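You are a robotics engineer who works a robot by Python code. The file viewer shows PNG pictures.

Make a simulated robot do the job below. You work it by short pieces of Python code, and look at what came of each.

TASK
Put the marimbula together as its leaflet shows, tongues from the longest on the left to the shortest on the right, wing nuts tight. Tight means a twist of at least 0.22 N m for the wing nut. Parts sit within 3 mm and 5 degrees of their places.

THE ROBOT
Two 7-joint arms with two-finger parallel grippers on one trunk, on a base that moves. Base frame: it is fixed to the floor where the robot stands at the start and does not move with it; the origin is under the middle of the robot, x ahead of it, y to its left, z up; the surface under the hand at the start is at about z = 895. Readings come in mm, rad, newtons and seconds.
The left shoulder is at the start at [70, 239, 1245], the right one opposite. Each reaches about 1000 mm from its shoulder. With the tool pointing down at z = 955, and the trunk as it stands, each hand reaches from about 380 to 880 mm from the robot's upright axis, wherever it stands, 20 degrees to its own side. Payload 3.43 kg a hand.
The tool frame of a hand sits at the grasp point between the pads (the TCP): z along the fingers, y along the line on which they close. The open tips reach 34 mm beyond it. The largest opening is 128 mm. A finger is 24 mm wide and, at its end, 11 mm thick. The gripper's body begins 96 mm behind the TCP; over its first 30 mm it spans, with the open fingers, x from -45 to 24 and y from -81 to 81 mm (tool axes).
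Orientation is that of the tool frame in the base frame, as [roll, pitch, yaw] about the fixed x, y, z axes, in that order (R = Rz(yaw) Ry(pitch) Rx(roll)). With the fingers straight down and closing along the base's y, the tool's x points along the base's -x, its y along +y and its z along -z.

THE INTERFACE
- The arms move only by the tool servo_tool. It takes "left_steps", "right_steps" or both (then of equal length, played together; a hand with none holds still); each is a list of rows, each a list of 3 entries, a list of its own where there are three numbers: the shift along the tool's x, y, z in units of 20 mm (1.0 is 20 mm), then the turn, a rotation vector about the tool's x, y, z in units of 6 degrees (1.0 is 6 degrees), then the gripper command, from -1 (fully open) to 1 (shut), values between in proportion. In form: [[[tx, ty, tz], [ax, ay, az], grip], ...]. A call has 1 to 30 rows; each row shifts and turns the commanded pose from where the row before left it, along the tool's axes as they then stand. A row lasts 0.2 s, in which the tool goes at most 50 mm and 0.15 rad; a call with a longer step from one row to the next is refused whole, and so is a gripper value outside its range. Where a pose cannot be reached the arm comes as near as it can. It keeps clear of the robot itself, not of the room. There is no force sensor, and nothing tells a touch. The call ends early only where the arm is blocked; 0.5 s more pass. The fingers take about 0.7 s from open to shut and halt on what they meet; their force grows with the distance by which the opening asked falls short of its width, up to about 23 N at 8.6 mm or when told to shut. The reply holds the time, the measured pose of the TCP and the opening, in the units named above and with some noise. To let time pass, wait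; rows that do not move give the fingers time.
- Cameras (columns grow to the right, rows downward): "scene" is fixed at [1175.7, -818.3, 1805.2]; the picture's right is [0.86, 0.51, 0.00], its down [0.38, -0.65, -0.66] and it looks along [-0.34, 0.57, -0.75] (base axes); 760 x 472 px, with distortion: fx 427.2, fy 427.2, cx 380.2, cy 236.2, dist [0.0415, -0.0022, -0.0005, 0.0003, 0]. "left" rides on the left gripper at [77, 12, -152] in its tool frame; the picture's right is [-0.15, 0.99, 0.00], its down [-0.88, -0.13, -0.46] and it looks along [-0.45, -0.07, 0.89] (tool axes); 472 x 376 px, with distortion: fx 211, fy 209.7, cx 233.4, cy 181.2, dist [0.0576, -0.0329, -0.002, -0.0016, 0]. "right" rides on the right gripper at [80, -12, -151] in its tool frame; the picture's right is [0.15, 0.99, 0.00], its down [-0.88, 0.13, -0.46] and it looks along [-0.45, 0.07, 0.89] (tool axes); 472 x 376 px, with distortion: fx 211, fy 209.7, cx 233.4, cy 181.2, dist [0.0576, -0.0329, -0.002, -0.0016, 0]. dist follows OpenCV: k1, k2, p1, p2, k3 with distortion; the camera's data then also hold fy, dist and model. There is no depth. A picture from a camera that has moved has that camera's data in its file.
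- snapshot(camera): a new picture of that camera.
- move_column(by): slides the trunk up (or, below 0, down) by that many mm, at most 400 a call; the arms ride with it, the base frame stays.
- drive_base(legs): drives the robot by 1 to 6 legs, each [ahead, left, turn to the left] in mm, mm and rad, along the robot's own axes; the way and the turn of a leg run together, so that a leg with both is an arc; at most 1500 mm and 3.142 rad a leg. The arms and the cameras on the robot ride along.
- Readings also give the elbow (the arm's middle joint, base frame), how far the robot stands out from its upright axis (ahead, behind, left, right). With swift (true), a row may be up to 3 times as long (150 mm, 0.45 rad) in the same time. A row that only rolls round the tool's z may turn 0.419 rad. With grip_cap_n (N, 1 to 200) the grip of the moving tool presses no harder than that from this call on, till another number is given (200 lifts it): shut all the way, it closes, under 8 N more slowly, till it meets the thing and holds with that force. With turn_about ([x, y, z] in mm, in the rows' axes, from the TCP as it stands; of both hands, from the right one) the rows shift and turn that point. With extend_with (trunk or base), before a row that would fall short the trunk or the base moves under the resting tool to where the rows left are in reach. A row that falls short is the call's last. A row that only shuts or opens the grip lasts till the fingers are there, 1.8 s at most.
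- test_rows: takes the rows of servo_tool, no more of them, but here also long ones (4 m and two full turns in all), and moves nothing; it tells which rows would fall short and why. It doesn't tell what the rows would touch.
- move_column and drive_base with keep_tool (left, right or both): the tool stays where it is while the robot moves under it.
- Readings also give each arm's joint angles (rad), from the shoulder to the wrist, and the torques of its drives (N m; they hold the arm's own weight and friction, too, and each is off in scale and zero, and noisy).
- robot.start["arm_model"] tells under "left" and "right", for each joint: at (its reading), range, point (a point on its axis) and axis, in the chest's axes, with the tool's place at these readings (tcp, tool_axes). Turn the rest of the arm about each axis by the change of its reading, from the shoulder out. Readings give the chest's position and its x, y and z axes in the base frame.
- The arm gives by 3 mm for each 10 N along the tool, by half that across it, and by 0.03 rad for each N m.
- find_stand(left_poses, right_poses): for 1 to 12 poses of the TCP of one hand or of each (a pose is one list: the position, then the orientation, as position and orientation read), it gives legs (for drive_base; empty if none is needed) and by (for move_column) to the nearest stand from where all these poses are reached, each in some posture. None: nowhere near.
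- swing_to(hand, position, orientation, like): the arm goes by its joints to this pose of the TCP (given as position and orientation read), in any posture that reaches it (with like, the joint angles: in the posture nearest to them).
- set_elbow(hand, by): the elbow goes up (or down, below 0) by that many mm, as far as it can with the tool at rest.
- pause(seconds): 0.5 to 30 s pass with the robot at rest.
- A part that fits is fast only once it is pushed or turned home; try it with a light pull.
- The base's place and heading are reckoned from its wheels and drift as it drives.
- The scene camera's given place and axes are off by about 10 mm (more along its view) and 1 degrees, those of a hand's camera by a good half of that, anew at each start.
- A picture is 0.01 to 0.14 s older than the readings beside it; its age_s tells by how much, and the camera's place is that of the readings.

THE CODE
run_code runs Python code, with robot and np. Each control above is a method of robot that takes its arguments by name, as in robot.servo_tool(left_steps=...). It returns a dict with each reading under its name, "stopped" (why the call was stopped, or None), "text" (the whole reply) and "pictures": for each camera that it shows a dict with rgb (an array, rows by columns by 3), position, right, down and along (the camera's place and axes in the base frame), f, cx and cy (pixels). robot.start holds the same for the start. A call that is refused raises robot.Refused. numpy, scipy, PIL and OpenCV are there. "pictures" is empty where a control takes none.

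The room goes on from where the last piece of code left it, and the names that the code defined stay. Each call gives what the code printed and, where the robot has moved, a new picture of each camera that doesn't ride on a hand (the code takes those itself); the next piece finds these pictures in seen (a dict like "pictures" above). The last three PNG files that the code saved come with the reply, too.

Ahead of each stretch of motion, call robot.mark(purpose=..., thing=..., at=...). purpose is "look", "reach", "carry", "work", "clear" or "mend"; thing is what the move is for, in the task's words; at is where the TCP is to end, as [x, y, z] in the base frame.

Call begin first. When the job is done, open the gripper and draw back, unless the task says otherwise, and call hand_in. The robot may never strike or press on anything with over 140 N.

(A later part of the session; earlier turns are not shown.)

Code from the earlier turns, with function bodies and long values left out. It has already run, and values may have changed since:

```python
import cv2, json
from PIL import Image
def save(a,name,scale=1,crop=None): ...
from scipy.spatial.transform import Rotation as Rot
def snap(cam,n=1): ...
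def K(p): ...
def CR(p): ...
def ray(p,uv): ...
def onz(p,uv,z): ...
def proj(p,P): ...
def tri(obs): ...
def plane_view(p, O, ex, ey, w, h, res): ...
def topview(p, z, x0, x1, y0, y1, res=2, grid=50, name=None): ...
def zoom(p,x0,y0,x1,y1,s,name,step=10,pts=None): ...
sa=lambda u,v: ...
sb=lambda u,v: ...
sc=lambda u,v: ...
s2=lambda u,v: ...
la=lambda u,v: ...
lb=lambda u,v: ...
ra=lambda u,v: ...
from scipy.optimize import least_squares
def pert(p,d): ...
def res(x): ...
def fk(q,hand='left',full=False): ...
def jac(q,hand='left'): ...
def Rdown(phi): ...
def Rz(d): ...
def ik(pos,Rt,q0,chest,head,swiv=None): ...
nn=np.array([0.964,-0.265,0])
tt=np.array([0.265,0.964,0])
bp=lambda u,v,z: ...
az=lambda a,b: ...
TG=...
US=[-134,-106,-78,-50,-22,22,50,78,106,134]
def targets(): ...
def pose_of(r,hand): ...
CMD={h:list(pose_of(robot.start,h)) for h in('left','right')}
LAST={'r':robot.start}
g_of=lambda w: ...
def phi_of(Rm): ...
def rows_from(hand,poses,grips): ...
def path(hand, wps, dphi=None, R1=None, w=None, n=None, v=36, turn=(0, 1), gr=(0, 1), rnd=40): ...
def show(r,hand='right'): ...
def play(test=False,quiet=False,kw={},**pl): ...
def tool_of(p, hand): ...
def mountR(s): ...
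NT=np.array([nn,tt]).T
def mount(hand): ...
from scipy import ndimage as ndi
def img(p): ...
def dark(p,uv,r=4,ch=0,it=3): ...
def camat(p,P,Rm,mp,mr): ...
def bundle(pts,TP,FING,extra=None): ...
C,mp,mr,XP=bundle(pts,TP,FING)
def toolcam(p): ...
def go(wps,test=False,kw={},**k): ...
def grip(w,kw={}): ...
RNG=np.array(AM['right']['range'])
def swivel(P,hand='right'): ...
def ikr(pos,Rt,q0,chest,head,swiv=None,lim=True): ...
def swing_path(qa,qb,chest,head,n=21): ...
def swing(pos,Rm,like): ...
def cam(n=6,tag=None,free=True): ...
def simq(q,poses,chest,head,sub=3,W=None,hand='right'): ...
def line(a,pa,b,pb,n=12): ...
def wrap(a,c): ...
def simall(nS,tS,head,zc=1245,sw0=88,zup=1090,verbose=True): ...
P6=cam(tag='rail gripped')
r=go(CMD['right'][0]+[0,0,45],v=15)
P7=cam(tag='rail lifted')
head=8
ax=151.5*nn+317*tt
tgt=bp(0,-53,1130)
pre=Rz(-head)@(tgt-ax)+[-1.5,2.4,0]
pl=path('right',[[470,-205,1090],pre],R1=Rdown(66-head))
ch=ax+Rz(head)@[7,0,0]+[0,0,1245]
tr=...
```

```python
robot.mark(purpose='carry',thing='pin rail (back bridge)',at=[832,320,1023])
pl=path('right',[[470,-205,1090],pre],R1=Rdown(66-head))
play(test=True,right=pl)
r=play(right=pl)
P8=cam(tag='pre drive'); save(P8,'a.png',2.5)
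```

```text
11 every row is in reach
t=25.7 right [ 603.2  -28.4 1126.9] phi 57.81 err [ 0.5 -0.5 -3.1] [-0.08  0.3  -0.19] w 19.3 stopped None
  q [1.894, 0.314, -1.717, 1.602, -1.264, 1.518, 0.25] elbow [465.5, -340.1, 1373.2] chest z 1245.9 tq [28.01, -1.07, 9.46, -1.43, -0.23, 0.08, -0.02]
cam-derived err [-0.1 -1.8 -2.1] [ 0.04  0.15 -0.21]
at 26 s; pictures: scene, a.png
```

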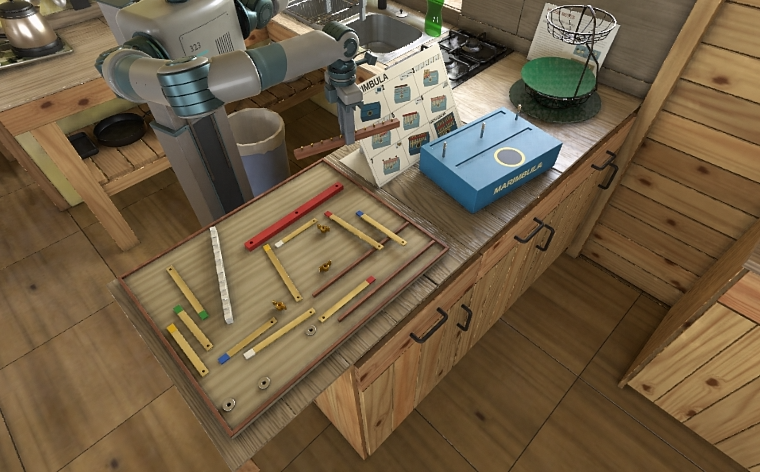

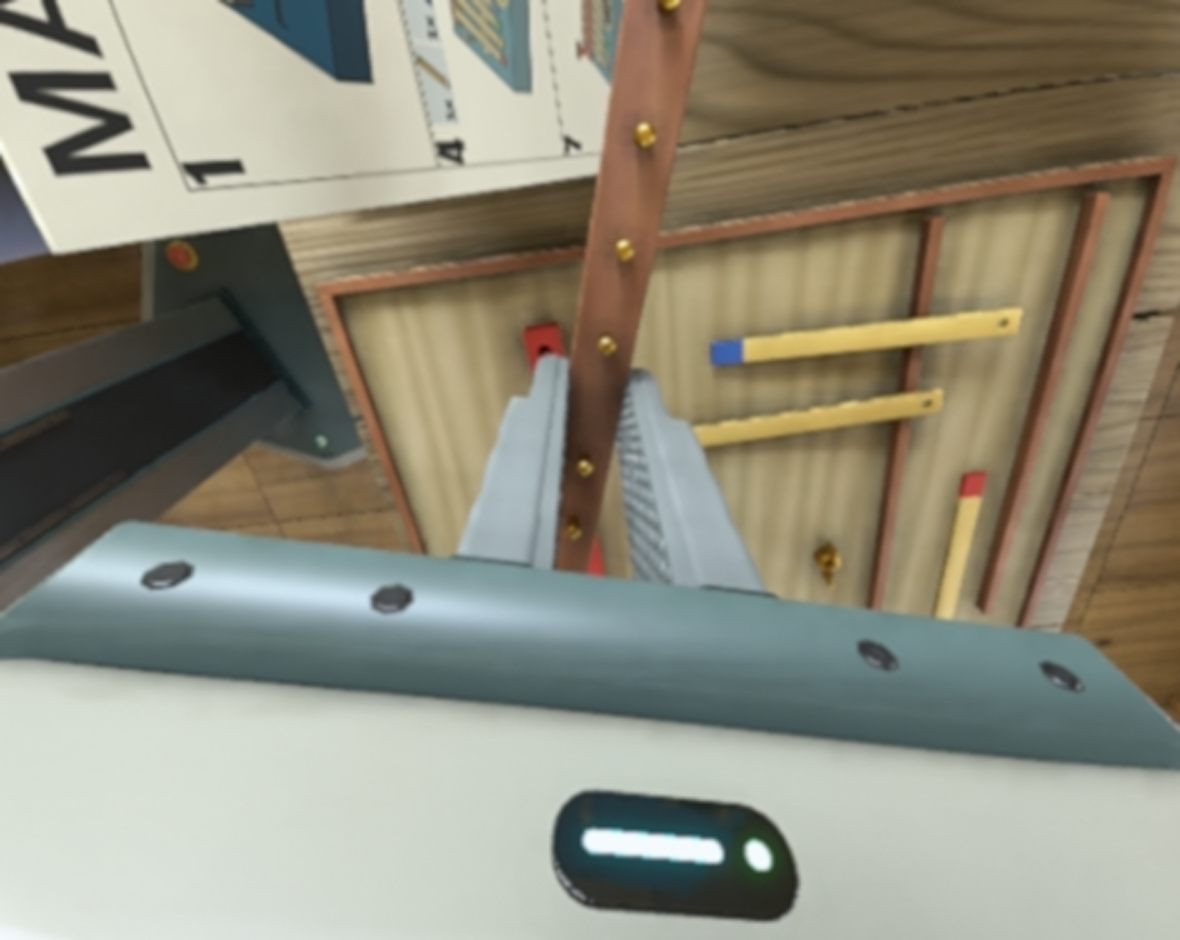

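```python
def drive_to(axy,head):
    x,y,h=LAST['r']['robot x, y, heading']; dth=np.radians(head)-h
    d=Rz(-np.degrees(h+dth/2))@np.array([axy[0]-x,axy[1]-y,0])/np.sinc(dth/2/np.pi)
    r0=LAST['r']; r=robot.drive_base(legs=[[float(d[0]),float(d[1]),float(dth)]]); LAST['r']=r
    x1,y1,h1=r['robot x, y, heading']; print('base',r['robot x, y, heading'],r['stopped'])
    for hd in CMD:
        D=Rot.from_matrix(np.array(r['chest axes']).T@np.array(r0['chest axes'])).as_rotvec()[2]
        Rm=Rz(np.degrees(D)); CMD[hd]=[Rm@(CMD[hd][0]-[x,y,0])+[x1,y1,0],Rm@CMD[hd][1]]
    show(r); return r
r=drive_to(ax,8); print(r['text'])
P9=cam(10,tag='box hover'); save(P9,'a.png',2.5)
L2=snap('left',4); save(L2,'b.png',2)
```

```text
base [229.6, 254.2, 0.124] None
t=28.7 right [ 834.1  307.  1129.2] phi 65.32 err [ 1.5  5.1 -0.8] [ 0.03  0.21 -0.08] w 19.3 stopped None
  q [1.894, 0.314, -1.717, 1.602, -1.265, 1.518, 0.248] elbow [738.4, -21.0, 1376.1] chest z 1246.2 tq [27.1, -1.28, 9.09, -1.13, -0.11, 0.23, -0.04]
time_s: 28.7
left_position: [467.7, 729.9, 1224.1]
left_orientation: [3.142, 0.001, -1.437]
left_grip_width: 127.9
left_joint angles: [2.913, 1.494, -2.173, 2.344, -0.96, 2.012, -0.607]
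left_joint torques: [4.51, -16.72, 4.49, -3.87, -0.02, 0.04, -0.12]
left_elbow: [245.7, 929.8, 1300.9]
right_position: [834.1, 307.0, 1129.2]
right_orientation: [-3.138, 0.001, 1.14]
right_grip_width: 19.3
right_joint angles: [1.894, 0.314, -1.717, 1.602, -1.265, 1.518, 0.248]
right_joint torques: [27.1, -1.28, 9.09, -1.13, -0.11, 0.23, -0.04]
right_elbow: [738.4, -21.0, 1376.1]
trunk travel left (down, up): [-726.0, 214.0]
robot x, y, heading: [229.6, 254.2, 0.124]
stands out: [672.0, 299.0, 742.0, 410.0]
chest position: [231.6, 258.5, 1246.2]
chest axes: [[0.9917, 0.1287, -0.0029], [-0.1287, 0.9917, -0.0012], [0.0028, 0.0016, 1.0]]
cam-derived err [-0.5  3.3 -0.7] [ 0.08  0.22 -0.14]
at 29 s; pictures: scene, a.png, b.png
```

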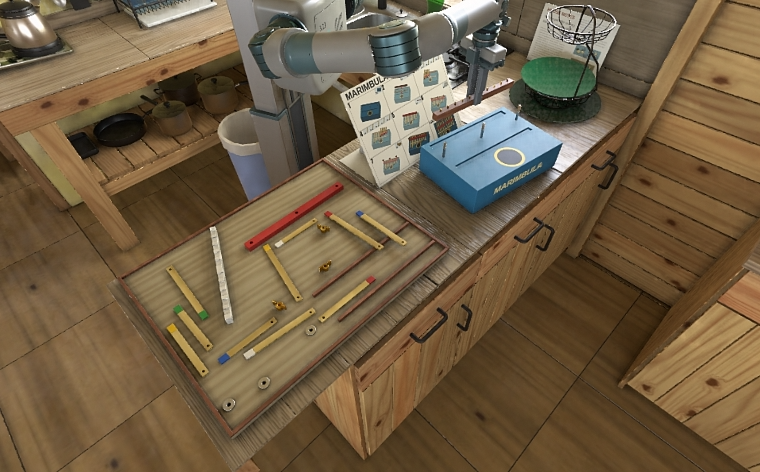

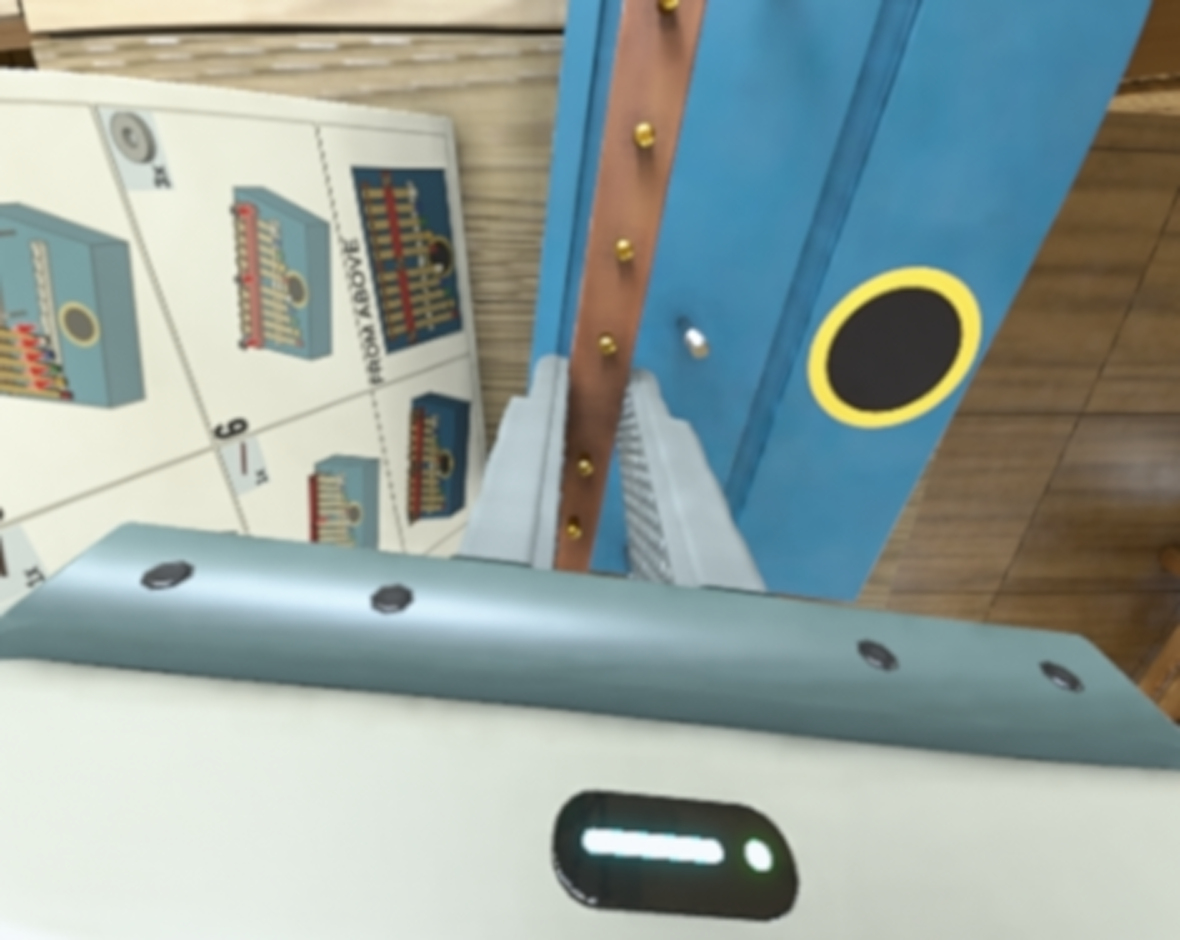

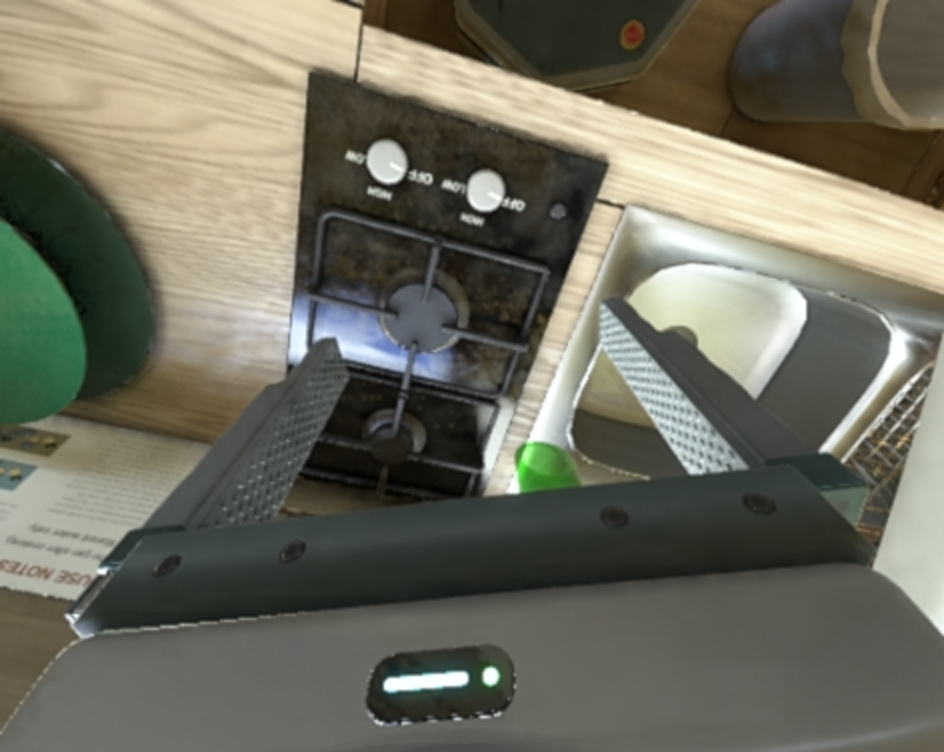

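```python
CMD['right'][0]=CMD['right'][0]+np.array([0.3,4.2,0])
P9=cam(16,tag='box hover')
TL=XP['leafTL']; BL=XP['leafBL']; ey=(BL-TL)/np.linalg.norm(BL-TL); print(np.linalg.norm(BL-TL))
ex=np.array([0.262,0.965,0])
a=plane_view(P9,TL+ex*130-ey*5,ex,ey,300,315,4); Image.fromarray(a).save('a.png')
b=plane_view(C['S'],TL-ex*10-ey*5,ex,ey,440,315,3); Image.fromarray(b).save('b.png')
topview(P9,985.5,720,1100,100,480,3,name='c.png')
```

```text
cam-derived err [-0.8 -0.9 -0.7] [ 0.08  0.22 -0.14]
299.1039675925828
at 29 s; pictures: a.png, b.png, c.png
```

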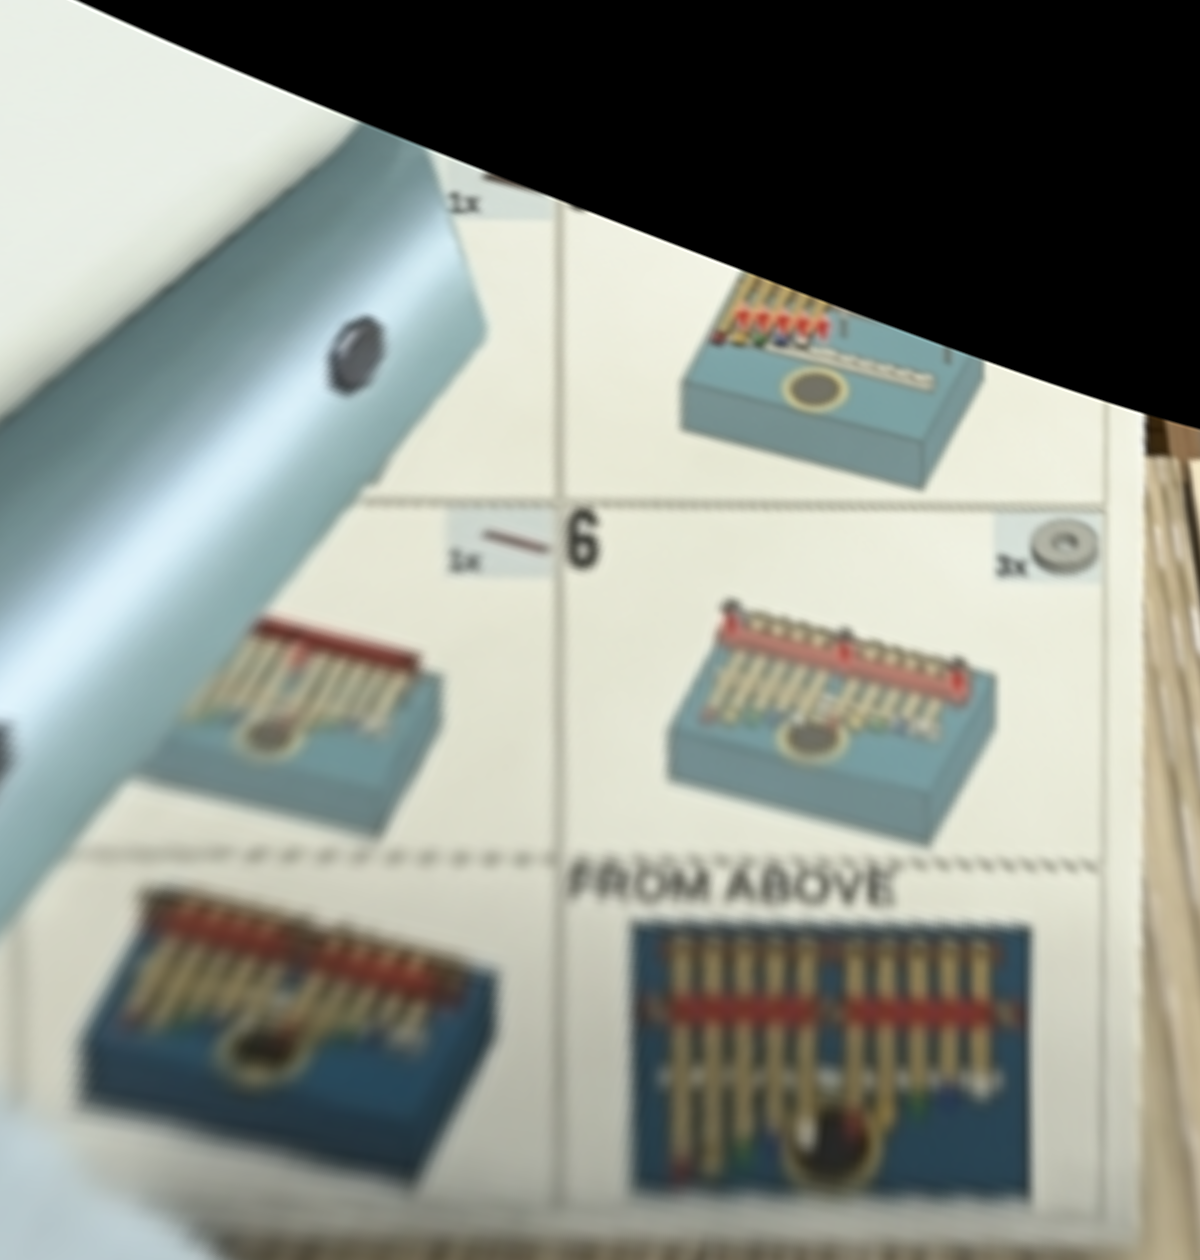

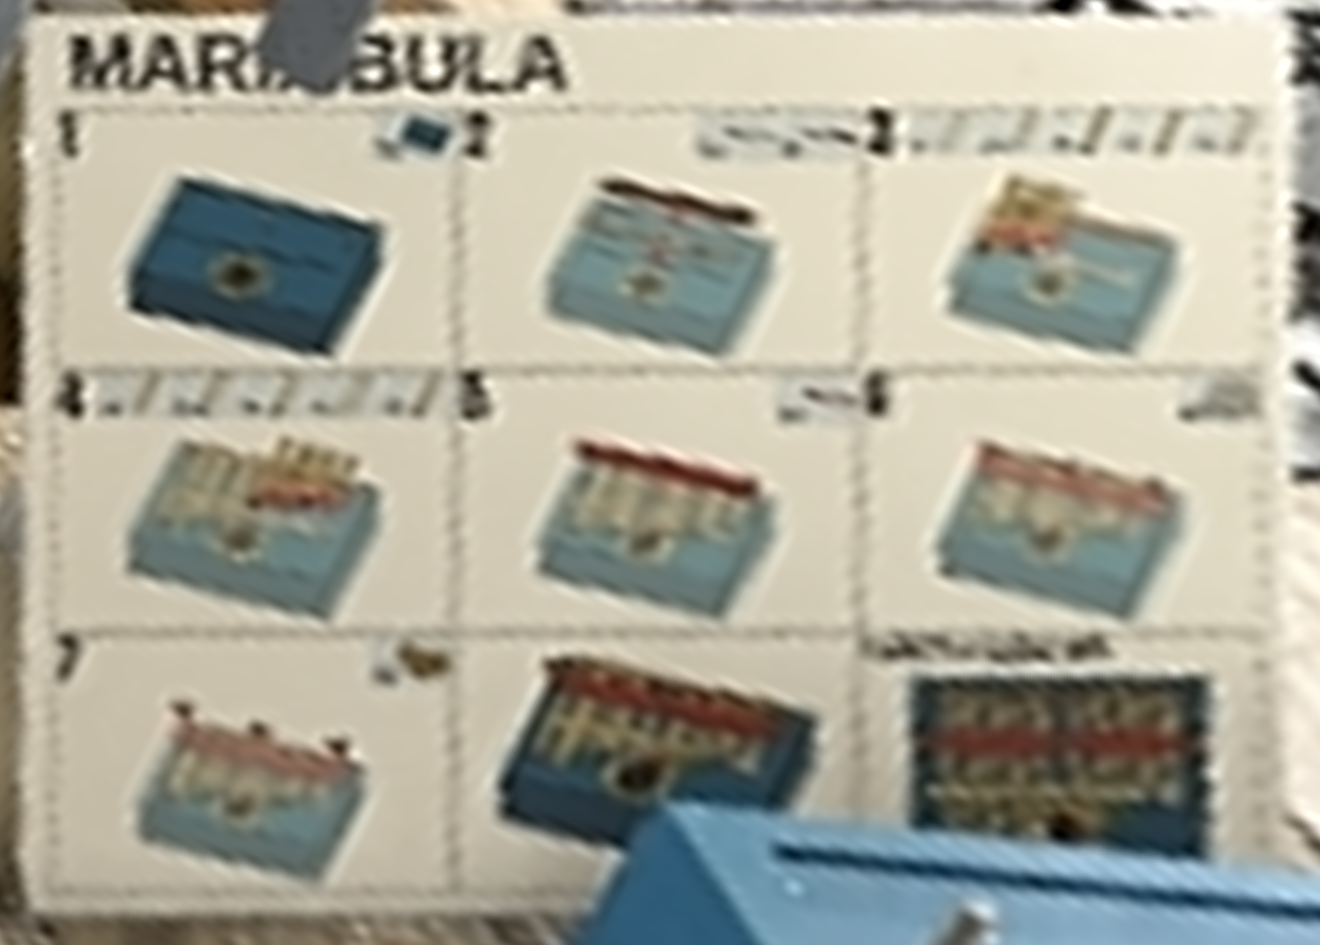

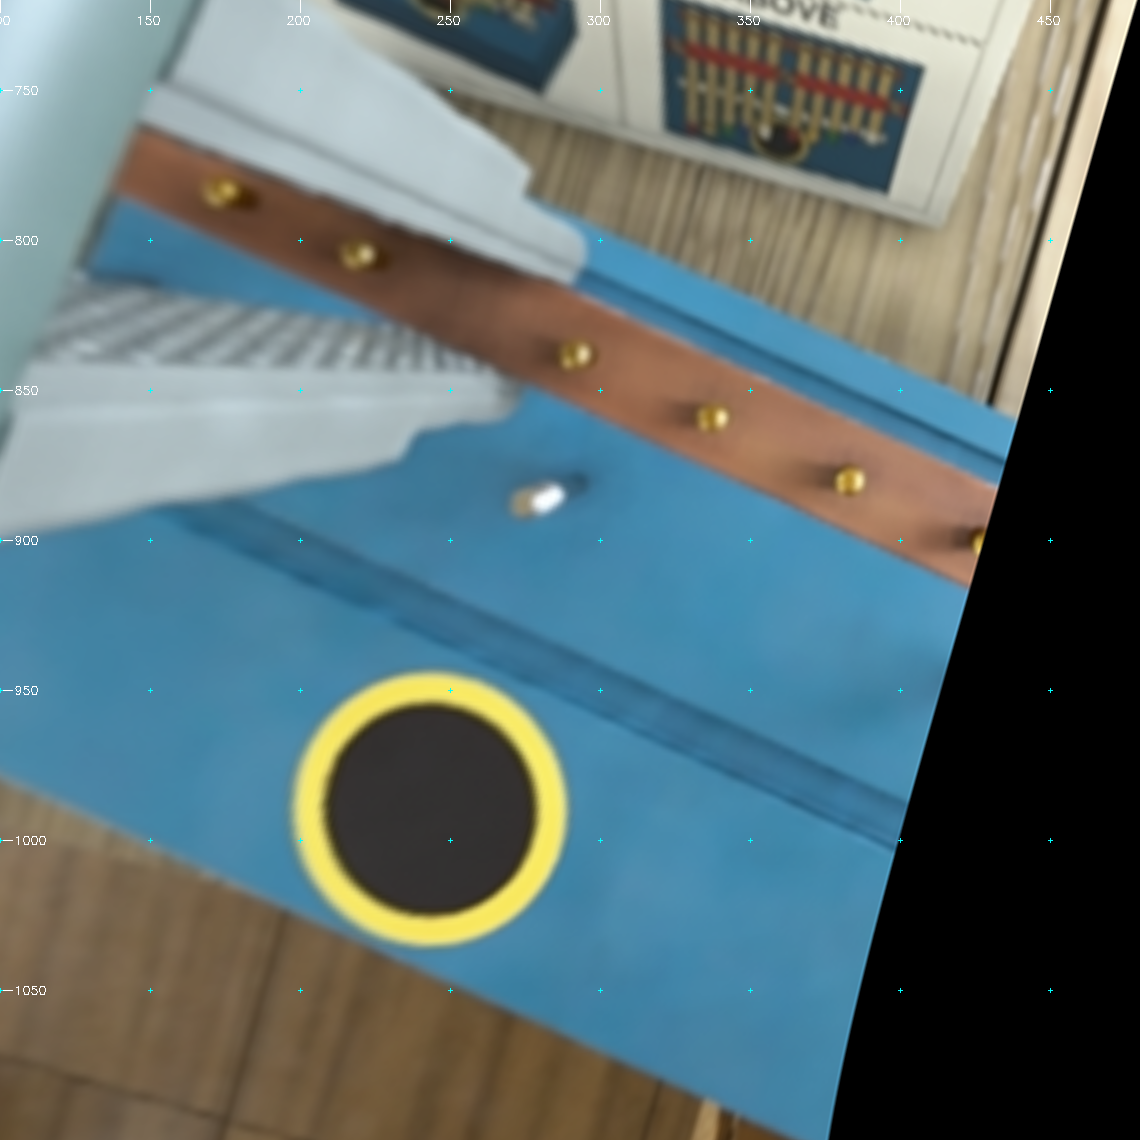

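```python
def samp(p,P,order=3):
    uv=proj(p,np.reshape(P,(-1,3))); a=img(p)
    if 'spl' not in p: p['spl']=[ndi.spline_filter(a[...,c].astype(float),3) for c in range(3)]
    out=np.stack([ndi.map_coordinates(p['spl'][c],[uv[:,1],uv[:,0]],order=3,prefilter=False,mode='nearest') for c in range(3)],-1)
    out[(uv[:,0]<1)|(uv[:,1]<1)|(uv[:,0]>a.shape[1]-2)|(uv[:,1]>a.shape[0]-2)]=np.nan
    return out.reshape(np.shape(P)[:-1]+(3,))
def edge(p,P,N,half=4,fn=None,step=0.1,sign=0):
    # offset along N (mm) of the strongest step near each point P
    s=np.arange(-half,half+1e-6,step); P=np.asarray(P,float); N=np.broadcast_to(N,P.shape)
    v=samp(p,P[:,None,:]+s[None,:,None]*N[:,None,:])
    if fn is None:
        d=v[:,-5:].mean(1)-v[:,:5].mean(1); nd=np.linalg.norm(d,axis=1,keepdims=True); f=(v*(d/(nd+1e-9))[:,None,:]).sum(-1)
    else: f=fn(v)*(sign or 1)
    g=np.gradient(f,axis=1)/step
    off=np.full(len(P),np.nan); st=np.zeros(len(P))
    for i in range(len(P)):
        if np.isnan(g[i]).any(): continue
        k=g[i].argmax(); m=g[i,k]
        if k<2 or k>len(s)-3: continue
        a=k
        while a>0 and g[i,a-1]>0.4*m: a-=1
        b=k
        while b<len(s)-1 and g[i,b+1]>0.4*m: b+=1
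        w=g[i,a:b+1]-0.4*m; off[i]=(w*s[a:b+1]).sum()/w.sum(); st[i]=m
    return off,st
def fitcircle(p,c,r,half=4,fn=None,sign=0,it=2,ang=None,fixr=False):
    c=np.array(c,float); th=np.radians(np.arange(0,360,5)) if ang is None else np.radians(ang); N=np.c_[np.cos(th),np.sin(th),0*th]
    for i in range(it):
        off,st=edge(p,c+r*N,N,half,fn,sign=sign); ok=~np.isnan(off); ok&=st>0.4*np.median(st[ok])
        A=np.c_[N[:,:2],np.ones(len(N))*(0 if fixr else 1)]
        s=least_squares(lambda x:(A@x-off)[ok],np.zeros(3),loss='cauchy',f_scale=0.3); c[:2]+=s.x[:2]; r+=s.x[2]
    return c,r,np.median(np.abs(s.fun)),ok.sum()
def fitline(p,A,B,half=4,fn=None,sign=0,n=40):
    A=np.array(A,float);B=np.array(B,float); d=(B-A)/np.linalg.norm(B-A); N=np.array([-d[1],d[0],0]); N/=np.linalg.norm(N)
    t=np.linspace(0,1,n); off,st=edge(p,A+t[:,None]*(B-A),N,half,fn,sign=sign); ok=~np.isnan(off); ok&=st>0.4*np.median(st[ok])
    s=least_squares(lambda x:(x[0]*(1-t)+x[1]*t-off)[ok],np.ones(2)*np.median(off[ok]),loss='cauchy',f_scale=0.25)
    return A+s.x[0]*N,B+s.x[1]*N,np.median(np.abs(s.fun)),ok.sum()
yel=lambda v:v[...,0]+v[...,1]-1.0*v[...,2]
lum=lambda v:v.mean(-1)
zb=985.5
for p,c0,nm in((P9,[989,243,zb],'hand'),(C['S'],[988,248,zb],'scene')):
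    print(nm,fitcircle(p,c0,45,5,lambda v:v[...,0],-1),fitcircle(p,c0,35,5,lambda v:v[...,0],1))
ci=fitcircle(P9,[989,243,zb],35,5,lambda v:v[...,0],1)[0]
A,B,e,k=fitline(P9,[982,110,zb],[1095,362,zb],6); print(A,B,e,k,az(A,B))
A2,B2,e,k=fitline(P9,[795,300,zb],[855,432,zb],6); print(A2,B2,e,k,az(A2,B2))
BOX={'phi':(az(A,B)*2+az(A2,B2))/3,'z':zb}
def bframe():
    a=np.radians(BOX['phi']); return np.array([np.cos(a),np.sin(a),0]),np.array([np.sin(a),-np.cos(a),0])
eu,ev=bframe(); BOX['ring']=ci
print('front',(A-ci)@ev,(B-ci)@ev,'back',(A2-ci)@ev,(B2-ci)@ev)
import matplotlib; matplotlib.use('Agg'); import matplotlib.pyplot as plt
vs=np.arange(-215,60,.25); fig,axs=plt.subplots(2,1,figsize=(14,8))
for ax_,p,c_,us in((axs[0],P9,ci,np.arange(60,115,1.)),(axs[1],C['S'],fitcircle(C['S'],[988,248,zb],35,5,lambda v:v[...,0],1)[0],np.arange(50,120,1.))):
    pr_=np.nanmean(samp(p,c_+us[None,:,None]*eu+vs[:,None,None]*ev),1)
    for k,cn in enumerate('rgb'): ax_.plot(vs,pr_[:,k],cn)
    ax_.set_xticks(np.arange(-210,60,10)); ax_.grid()
plt.tight_layout(); plt.savefig('a.png',dpi=90)
```

```text
hand (array([989.636, 243.193, 985.5  ]), np.float64(45.45534052641266), np.float64(0.0628649018816452), np.int64(72)) (array([989.74 , 243.275, 985.5  ]), np.float64(35.62547233425365), np.float64(0.07643393217114608), np.int64(72))
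scene (array([986.68 , 250.912, 985.5  ]), np.float64(45.08001660367225), np.float64(0.33250821218299476), np.int64(68)) (array([986.88 , 250.444, 985.5  ]), np.float64(36.15756113765455), np.float64(0.29932569932979064), np.int64(72))
[983.108 109.503 985.5  ] [1098.22   360.556  985.5  ] 0.18402260364229028 39 65.36790526440075
[796.046 299.525 985.5  ] [856.339 431.392 985.5  ] 0.10621731621219854 40 65.42894931144868
front 49.68250914170511 49.780593573016986 back -199.52344337030462 -199.6264317280313
Traceback (most recent call last):
  File "code28", line 52, in <module>
    import matplotlib; matplotlib.use('Agg'); import matplotlib.pyplot as plt
    ^^^^^^^^^^^^^^^^^
ModuleNotFoundError: No module named 'matplotlib'
at 29 s; pictures: none, as the robot has not moved
```

```python
def plot(xs,Ys,name=None,W=1400,H=330,tick=10,ylim=None):
    im=np.full((H,W,3),255,np.uint8); Ys=np.asarray(Ys,float).reshape(len(xs),-1)
    lo,hi=(np.nanmin(Ys),np.nanmax(Ys)) if ylim is None else ylim
    X=lambda x:(np.asarray(x)-xs[0])/(xs[-1]-xs[0])*(W-20)+10; Y=lambda y:H-25-(y-lo)/(hi-lo+1e-9)*(H-35)
    for x in np.arange(np.ceil(xs[0]/tick)*tick,xs[-1],tick):
        u=int(X(x)); cv2.line(im,(u,0),(u,H-20),(220,220,220),1); cv2.putText(im,'%g'%round(x,3),(u-14,H-6),0,0.38,(0,0,0),1)
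    cv2.putText(im,'%.3g..%.3g'%(lo,hi),(12,12),0,0.4,(0,0,0),1)
    for k in range(Ys.shape[1]):
        ok=~np.isnan(Ys[:,k]); P=np.c_[X(xs)[ok],Y(Ys[ok,k])]
        cv2.polylines(im,[np.round(P*8).astype(np.int32)],False,[(220,0,0),(0,150,0),(0,0,220),(0,0,0),(200,120,0),(160,0,160)][k%6],1,cv2.LINE_AA,3)
    if name: Image.fromarray(im).save(name)
    return im
cs=fitcircle(C['S'],[988,248,zb],35,5,lambda v:v[...,0],1)[0]
As,Bs,e,k=fitline(C['S'],[962.6,64.7,zb]+np.array([8,18,0]),[1108.3,389.3,zb]-np.array([8,18,0]),8); print(az(As,Bs),e)
a=np.radians(az(As,Bs)); eus=np.array([np.cos(a),np.sin(a),0]); evs=np.array([np.sin(a),-np.cos(a),0])
vs=np.arange(-210,-35,.25); ims=[]
for p,c_,us,e1,e2 in((P9,ci,np.arange(60,105,1.),eu,ev),(P9,ci,np.arange(-2,2,.5),eu,ev),(C['S'],cs,np.arange(50,120,1.),eus,evs)):
    ims.append(plot(vs,np.nanmean(samp(p,c_+us[None,:,None]*e1+vs[:,None,None]*e2),1),tick=5,H=300))
Image.fromarray(np.vstack(ims)).save('a.png')
Image.fromarray(plane_view(C['S'],cs-190*eus-210*evs,eus,evs,380,270,3.5)).save('b.png')
print([( (XP[n]-cs)@eus,(XP[n]-cs)@evs) for n in('stud1b','stud1t','stud3t','boxBR')])
```

```text
66.08859220106655 0.17281302671511667
[(np.float64(-155.08209796710307), np.float64(-118.0760408793757)), (np.float64(-154.21415017822667), np.float64(-119.82152383796841)), (np.float64(158.10978625266523), np.float64(-120.242226829815)), (np.float64(179.25438805830868), np.float64(-197.59807994140394))]
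at 29 s; pictures: a.png, b.png
```

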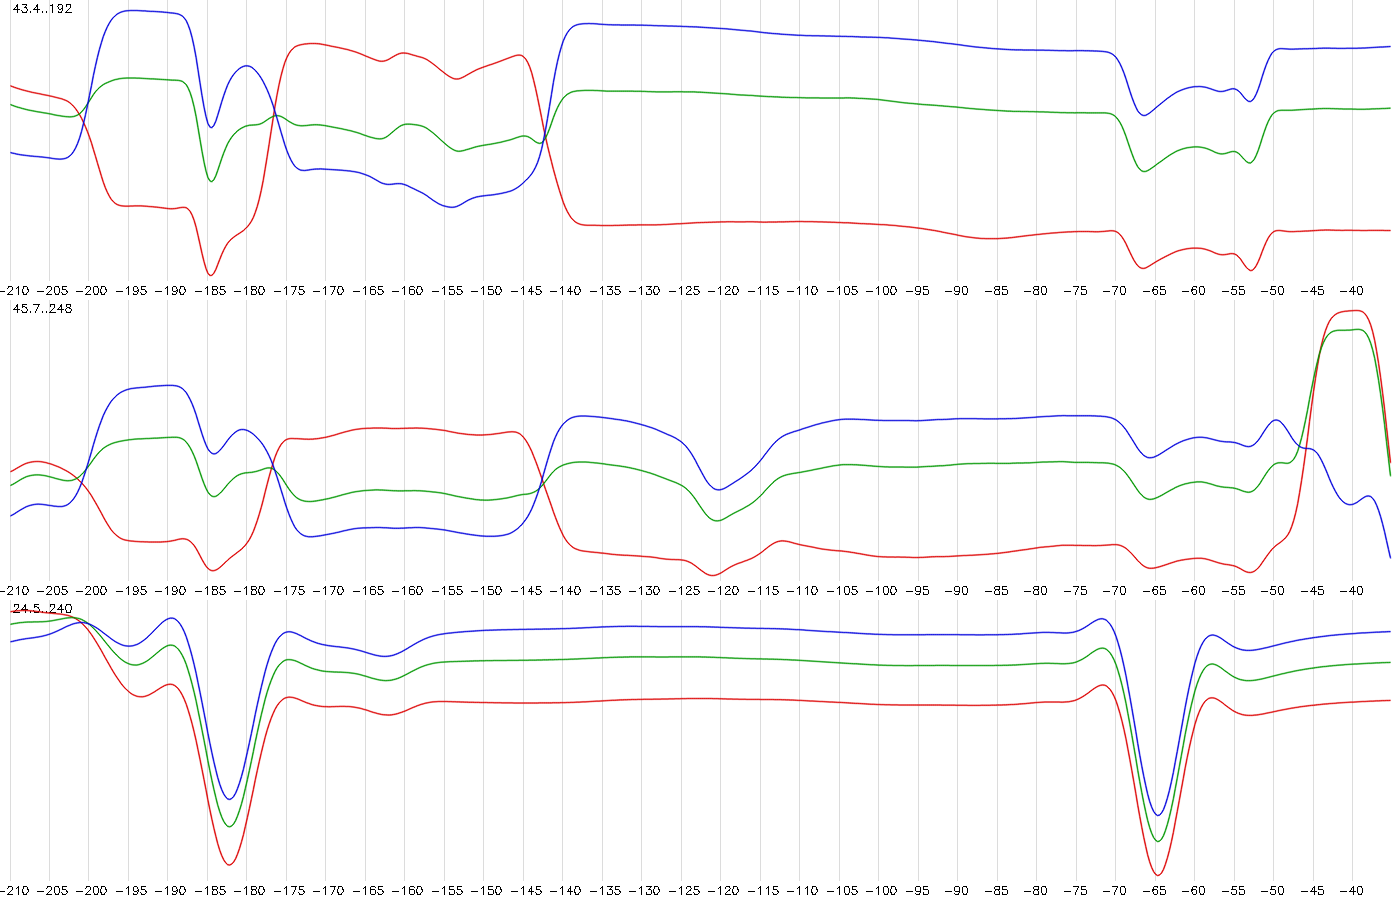

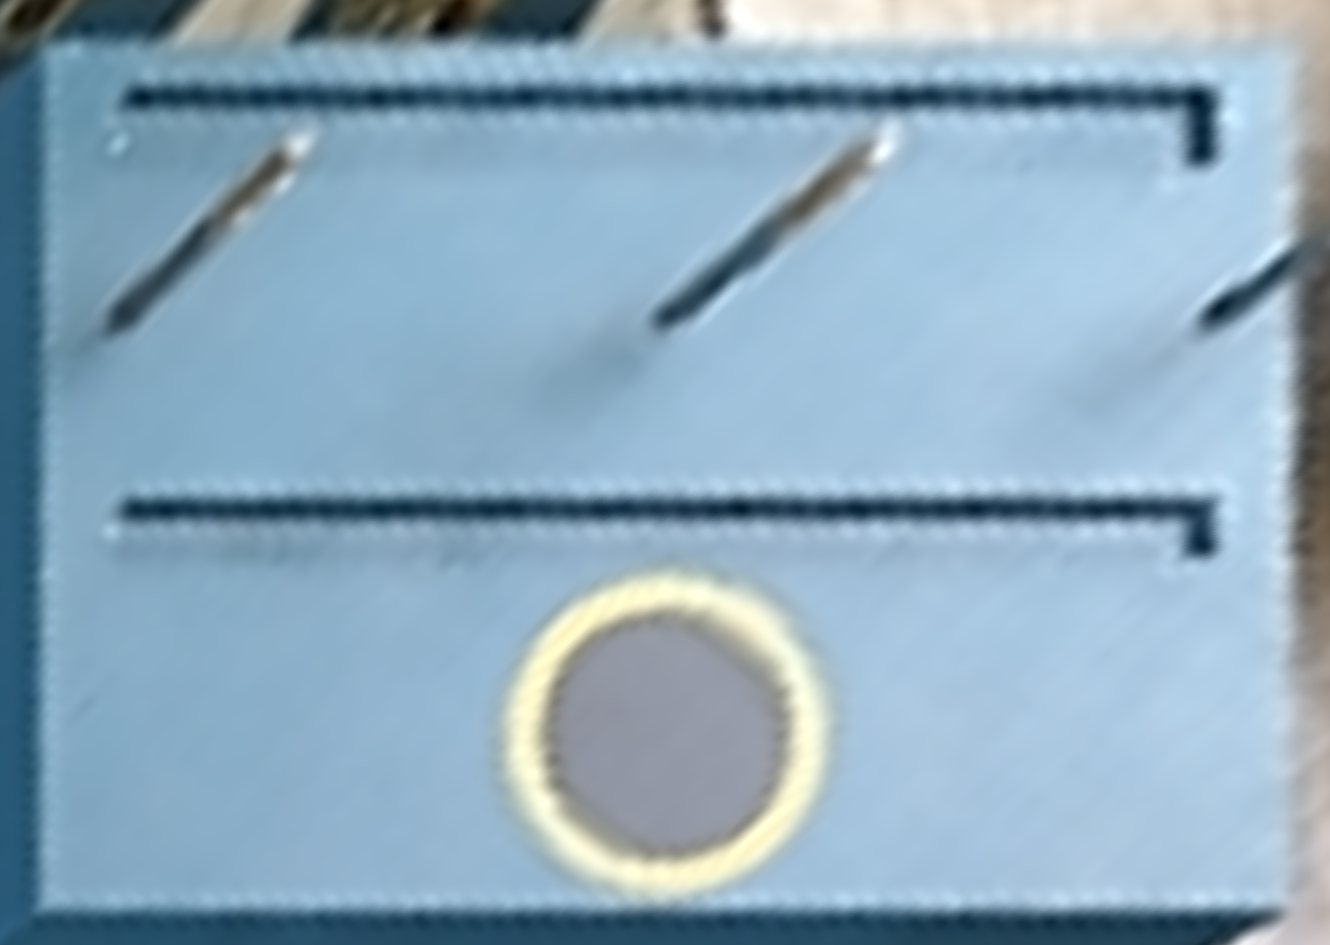

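```python
T9=toolcam(P9)
red=lambda v:v[...,0]-v[...,2]
for z in(22,25.5,29):
    a1=fitline(T9,[20,-10,z],[105,-10,z],3,red,1); a2=fitline(T9,[20,10,z],[105,10,z],3,red,-1)
    print(z,a1[0].round(2),a1[1].round(2),a2[0].round(2),a2[1].round(2),a1[2],a2[2])
def toolview(p,z,x0,x1,y0,y1,res=8,name=None,grid=10):
    im=np.ascontiguousarray(plane_view(toolcam(p),[x0,y0,z],[1,0,0],[0,1,0],x1-x0,y1-y0,res))
    for x in np.arange(np.ceil(x0/grid)*grid,x1,grid):
        u=int(round((x-x0)*res)); cv2.line(im,(u,0),(u,10),(255,255,255),1); cv2.putText(im,'%d'%x,(u-10,22),0,0.4,(255,255,255),1)
    for y in np.arange(np.ceil(y0/grid)*grid,y1,grid):
        v=int(round((y-y0)*res)); cv2.line(im,(0,v),(10,v),(255,255,255),1); cv2.putText(im,'%d'%y,(12,v+4),0,0.4,(255,255,255),1)
    if name: Image.fromarray(im).save(name)
    return im
Image.fromarray(np.vstack([toolview(q,25.5,-70,115,-18,18,7.5) for q in(P9,P8,P7)])).save('a.png')
def blob(p,P,r,fn,e1=(1,0,0),e2=(0,1,0),thr=0.35,it=3):
    P=np.array(P,float); e1=np.array(e1,float); e2=np.array(e2,float); g=np.arange(-r,r+.01,.2); U,V=np.meshgrid(g,g); m=U**2+V**2<=r*r; ring=m&(U**2+V**2>=(.85*r)**2)
    for i in range(it):
        f=fn(samp(p,P+U[...,None]*e1+V[...,None]*e2)); bg=np.nanmedian(f[ring]); pk=np.nanpercentile(f[m],97)
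        w=np.nan_to_num(np.clip((f-bg)/(pk-bg+1e-9),thr-.15,thr+.15)-(thr-.15))/.3*m
        P=P+(w*U).sum()/w.sum()*e1+(w*V).sum()/w.sum()*e2
    return P,np.sqrt(w.sum()*.04/np.pi)
gold=lambda v:v[...,1]-v[...,2]
for q in(P9,P7):
  for z in(18,21):
    print(z,[np.r_[b[0][:2],b[1]].round(2).tolist() for b in [blob(toolcam(q),[x,0,z],5.5,gold) for x in(-50,-22,22,50,78)]])
```

```text
22 [ 20.   -10.19  22.  ] [105.    -9.93  22.  ] [20.   10.12 22.  ] [105.   10.4  22. ] 0.03647106954078727 0.03619805711302647
25.5 [ 20.   -10.13  25.5 ] [105.    -9.87  25.5 ] [20.  10.6 25.5] [105.    10.88  25.5 ] 0.0428068803966718 0.03538775950659517
29 [ 20.   -10.06  29.  ] [105.    -9.81  29.  ] [20.   11.08 29.  ] [105.    11.36  29.  ] 0.04365729757066896 0.0361474348358255
18 [[-50.3, 0.44, 3.3], [-21.97, 0.79, 3.21], [23.43, 0.71, 3.18], [51.9, 0.69, 2.92], [80.4, 0.8, 2.81]]
21 [[-52.44, 0.68, 3.33], [-23.61, 1.05, 3.25], [22.62, 0.96, 3.23], [51.61, 0.94, 2.97], [80.63, 1.06, 2.86]]
18 [[-50.86, 0.51, 3.31], [-21.58, 0.64, 3.32], [23.34, 0.69, 3.17], [51.8, 0.87, 3.01], [80.44, 1.03, 2.8]]
21 [[-53.01, 0.76, 3.35], [-23.2, 0.9, 3.36], [22.53, 0.94, 3.22], [51.51, 1.12, 3.06], [80.66, 1.28, 2.85]]
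at 29 s; pictures: a.png
```

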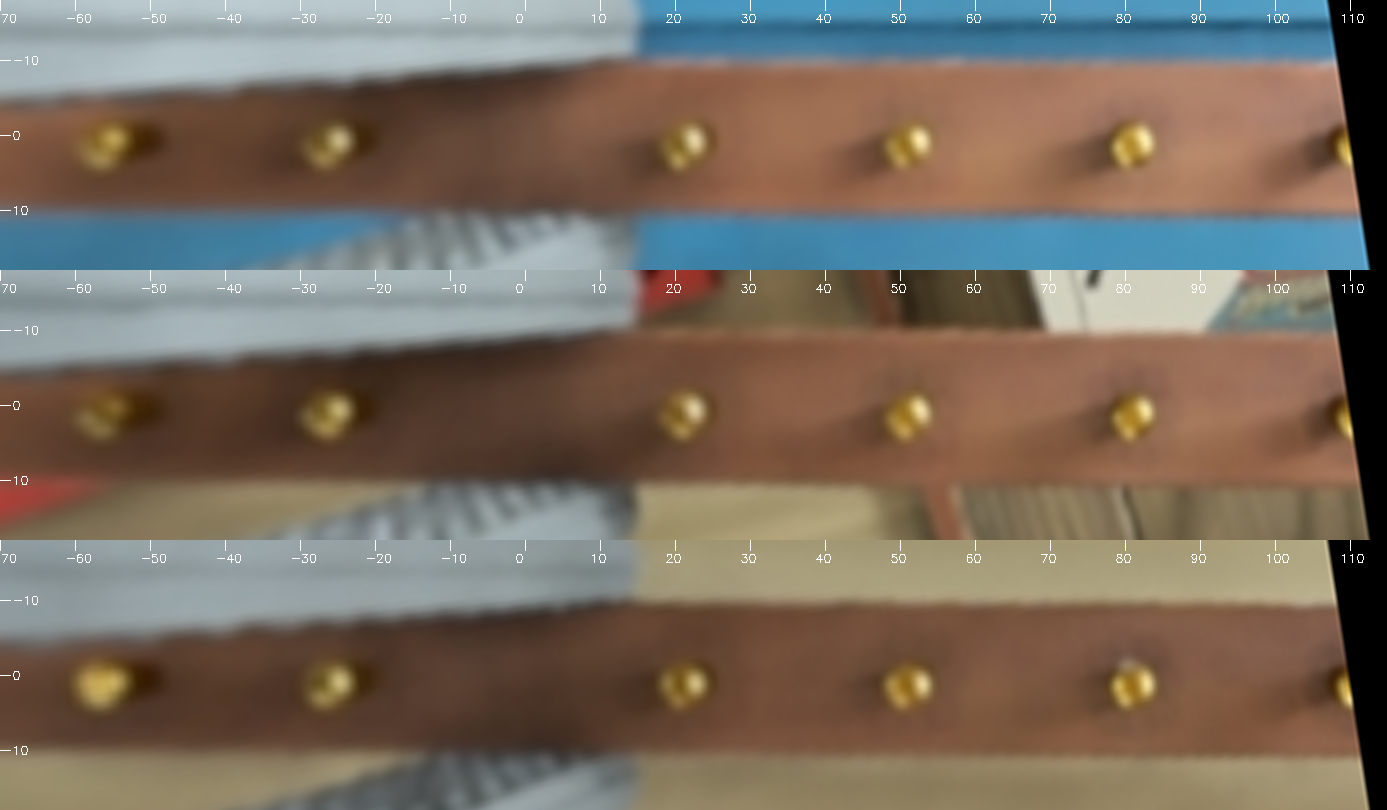

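```python
def bp(u,v,z):
    eu,ev=bframe(); P=BOX['ring']+u*eu+(v-120)*ev; return np.array([P[0],P[1],z])
def aim(p,Pw,Pt,phi,tilt=True,R=None):
    # commanded pose that puts tool point Pt at world point Pw (frame of picture p)
    Rs=Rdown(phi) if R is None else R; Pe,Re=p['tool']; Pc,Rc_=p['cmd']
    d=Rot.from_matrix(Rc_@Re.T).as_rotvec()
    if not tilt: d[:2]=0
    return np.asarray(Pw,float)-Rs@np.asarray(Pt,float)+(Pc-Pe), Rot.from_rotvec(d).as_matrix()@Rs
RAILT=np.array([1.8,-0.05,43]); ryaw=0.17   # rail direction in tool frame (deg about tool z)
pos,Rm=aim(P9,bp(0,-55,985+9),RAILT,BOX['phi']+ryaw); print(pos,phi_of(Rm))
r=go(pos,R1=Rm,v=22)
P10=cam(10,tag='rail above'); save(P10,'a.png',2.5)
```

```text
[ 829.855  314.49  1037.381] 65.66682404601272
t=30.7 right [ 828.6  314.4 1036.3] phi 65.37 err [-1.3 -0.1 -1.1] [ 0.09  0.43 -0.29] w 19.3 stopped None
  q [1.77, 0.3, -1.778, 1.646, -1.389, 1.41, 0.302] elbow [751.5, -13.9, 1321.8] chest z 1246.1 tq [28.2, -0.32, 9.13, -0.86, -0.12, 0.23, -0.05]
cam-derived err [-0.9 -0.3 -1. ] [ 0.03  0.34 -0.31]
at 31 s; pictures: scene, a.png
```

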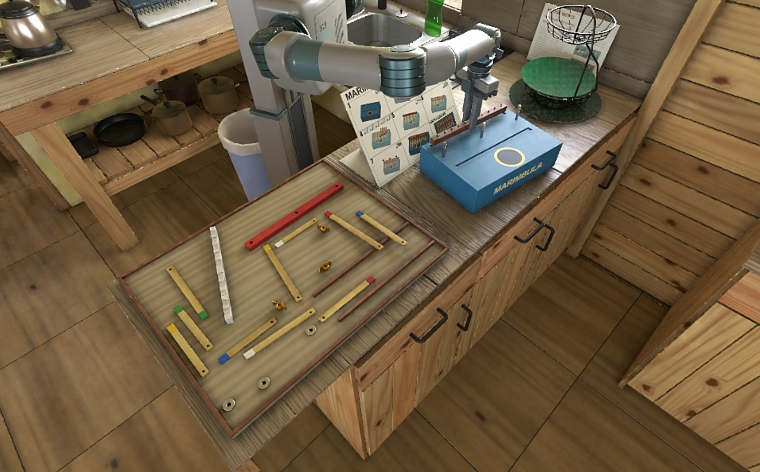

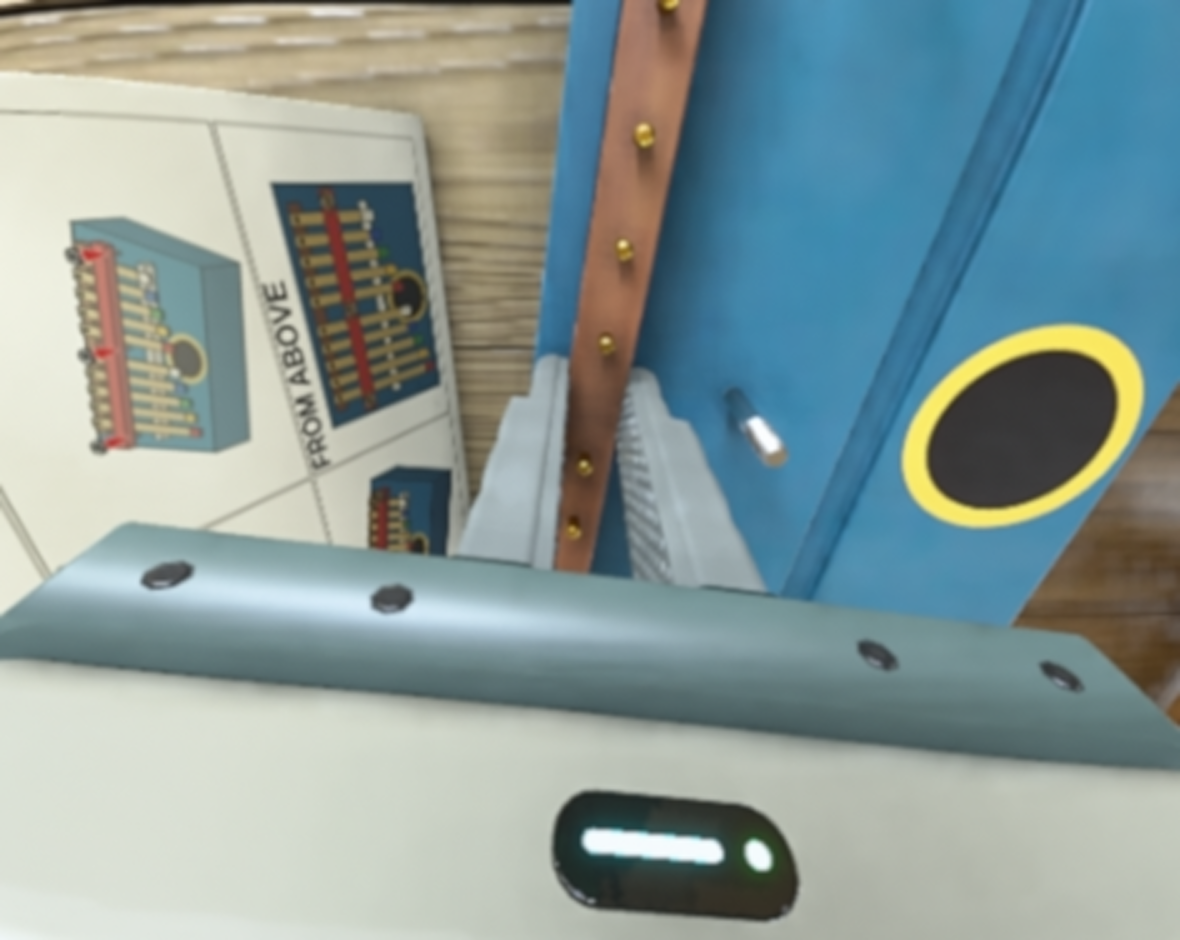

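```python
BM={'back':-80.,'front':170.,'left':-179.,'right':179.,'ri':35.7,'ro':45.6,'ringv':120.}
def occl(p,P,extra=None):
    # True where gripper body or fingers hide world points
    uv=proj(p,P); T=toolcam(p); w=max(p['w'],0)/2
    m=np.zeros((376,472),np.uint8)
    cv2.fillPoly(m,[np.array([[0,245],[48,204],[440,250],[472,285],[472,376],[0,376]],np.int32)],1)
    for s in(-1,1):
        V=np.array([[x,s*(w+y),z] for x in(-14,14) for y,z in((-1.5,36),(13,36),(-1.5,-60),(22,-5),(26,-60))],float)
        cv2.fillConvexPoly(m,cv2.convexHull(proj(T,V).astype(np.int32)),1)
    for V in (extra or []): cv2.fillConvexPoly(m,cv2.convexHull(proj(T,np.array(V,float)).astype(np.int32)),1)
    m=cv2.dilate(m,np.ones((7,7),np.uint8))
    out=(uv[:,0]<4)|(uv[:,1]<4)|(uv[:,0]>467)|(uv[:,1]>371)
    Q=(P-p['position'])@CR(p); out|=(Q[:,0]**2+Q[:,1]**2>2.2*Q[:,2]**2)
    u=np.clip(uv[:,0].astype(int),0,471); v=np.clip(uv[:,1].astype(int),0,375)
    return out|(m[v,u]>0)
def boxmeas(p,extra=None,half=4,parts=('back','front','left','right','ri','ro'),hide=None):
    eu,ev=bframe(); z=BOX['z']; M=[]
    th=np.radians(np.arange(0,360,6)); Nr=np.cos(th)[:,None]*eu+np.sin(th)[:,None]*ev
    for k in parts:
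        if k in('back','front'):
            P=np.array([bp(u,BM[k],z) for u in np.arange(-170,171,6.)]); N=np.tile(ev*np.sign(BM[k]),(len(P),1)); fn=lambda v:v[...,0]-v[...,2]; sg=1
        elif k in('left','right'):
            P=np.array([bp(BM[k],v,z) for v in np.arange(-72,163,6.)]); N=np.tile(eu*np.sign(BM[k]),(len(P),1)); fn=lambda v:v[...,0]-v[...,2]; sg=1
        else:
            P=bp(0,120,z)+BM[k]*Nr; N=Nr; fn=lambda v:v[...,0]; sg=1 if k=='ri' else -1
        ok=~occl(p,P,extra)
        if k in('back','front','left','right'): ok&=((p['position']-P)*N).sum(1)<-3
        if hide is not None: ok&=~hide(p,P)
        if ok.sum()<4: continue
        off,st=edge(p,P[ok],N[ok],half,fn,sign=sg); g=~np.isnan(off)
        if g.sum()<3: continue
        g&=st>0.45*np.median(st[g])
        M.append((k,proj(p,(P[ok]+off[:,None]*N[ok])[g])))
    return M
def boxres(p,M,b,bm=BM):
    a=np.radians(b[3]); eu=np.array([np.cos(a),np.sin(a),0]); ev=np.array([np.sin(a),-np.cos(a),0]); out=[]
    for k,uv in M:
        Q=onz(p,uv,b[2])-np.r_[b[:2],b[2]]; u=Q@eu; v=Q@ev+120
        out.append(v-bm[k] if k in('back','front') else u-bm[k] if k in('left','right') else np.hypot(u,v-120)-bm[k])
    return out
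def boxfit(p,extra=None,zsd=1.0,update=True,**kw):
    keep=dict(BOX); z0=BOX['z']
    for half in(4.5,3):
        M=boxmeas(p,extra,half,**kw); b0=np.r_[BOX['ring'][:2],BOX['z'],BOX['phi']]
        s=least_squares(lambda b:np.r_[np.concatenate(boxres(p,M,b))/0.25,3*(b[2]-z0)/zsd,(b[:2]-b0[:2])/3,(b[3]-b0[3])/.5],b0,loss='cauchy')
        BOX.update(ring=np.r_[s.x[:3]],z=s.x[2],phi=s.x[3])
    print('box',s.x.round(2),{k:(len(e),round(float(np.median(e)),2),round(float(1.5*np.median(np.abs(e-np.median(e)))),2)) for (k,uv),e in zip(M,boxres(p,M,s.x))})
    p['boxM']=M; p['box']=s.x
    if not update: BOX.update(keep)
    return s.x
railV=[[[x,y,z] for x in(-160,160) for y in(-11,11) for z in(20,43)]]
railV=[[[x,y,z] for x in(-70,115) for y in(-11,11) for z in(20,43)]]
boxfit(P9,railV,zsd=3); boxfit(P10,railV,zsd=3)
def inbox(P):
    eu,ev=bframe(); d=np.asarray(P)-BOX['ring']; return np.array([d@eu,d@ev+120,d[...,2]]).T
Pe,Re=P10['tool']
for x in(-156,0,156): print(inbox(Pe+Re@(RAILT+[x,x*np.radians(ryaw),0])).round(2))
eu,ev=bframe(); vs=np.arange(-90,80,.25)
plot(vs,np.nanmean(samp(P10,bp(0,0,BOX['z'])+np.arange(40,100.)[None,:,None]*eu+vs[:,None,None]*ev),1),'a.png',tick=5)
```

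```text
box [990.03 242.88 984.63  65.37] {'back': (24, -0.02, 0.1), 'front': (55, -0.07, 0.11), 'ri': (60, 0.02, 0.16), 'ro': (60, -0.01, 0.09)}
box [990.42 242.7  985.27  65.39] {'back': (16, -0.06, 0.08), 'front': (19, -0.41, 0.11), 'ri': (60, 0.11, 0.16), 'ro': (60, -0.11, 0.1)}
[-156.15  -57.04    8.77]
[ -0.15 -56.5    8.59]
[155.85 -55.96   8.41]
at 31 s; pictures: a.png
```

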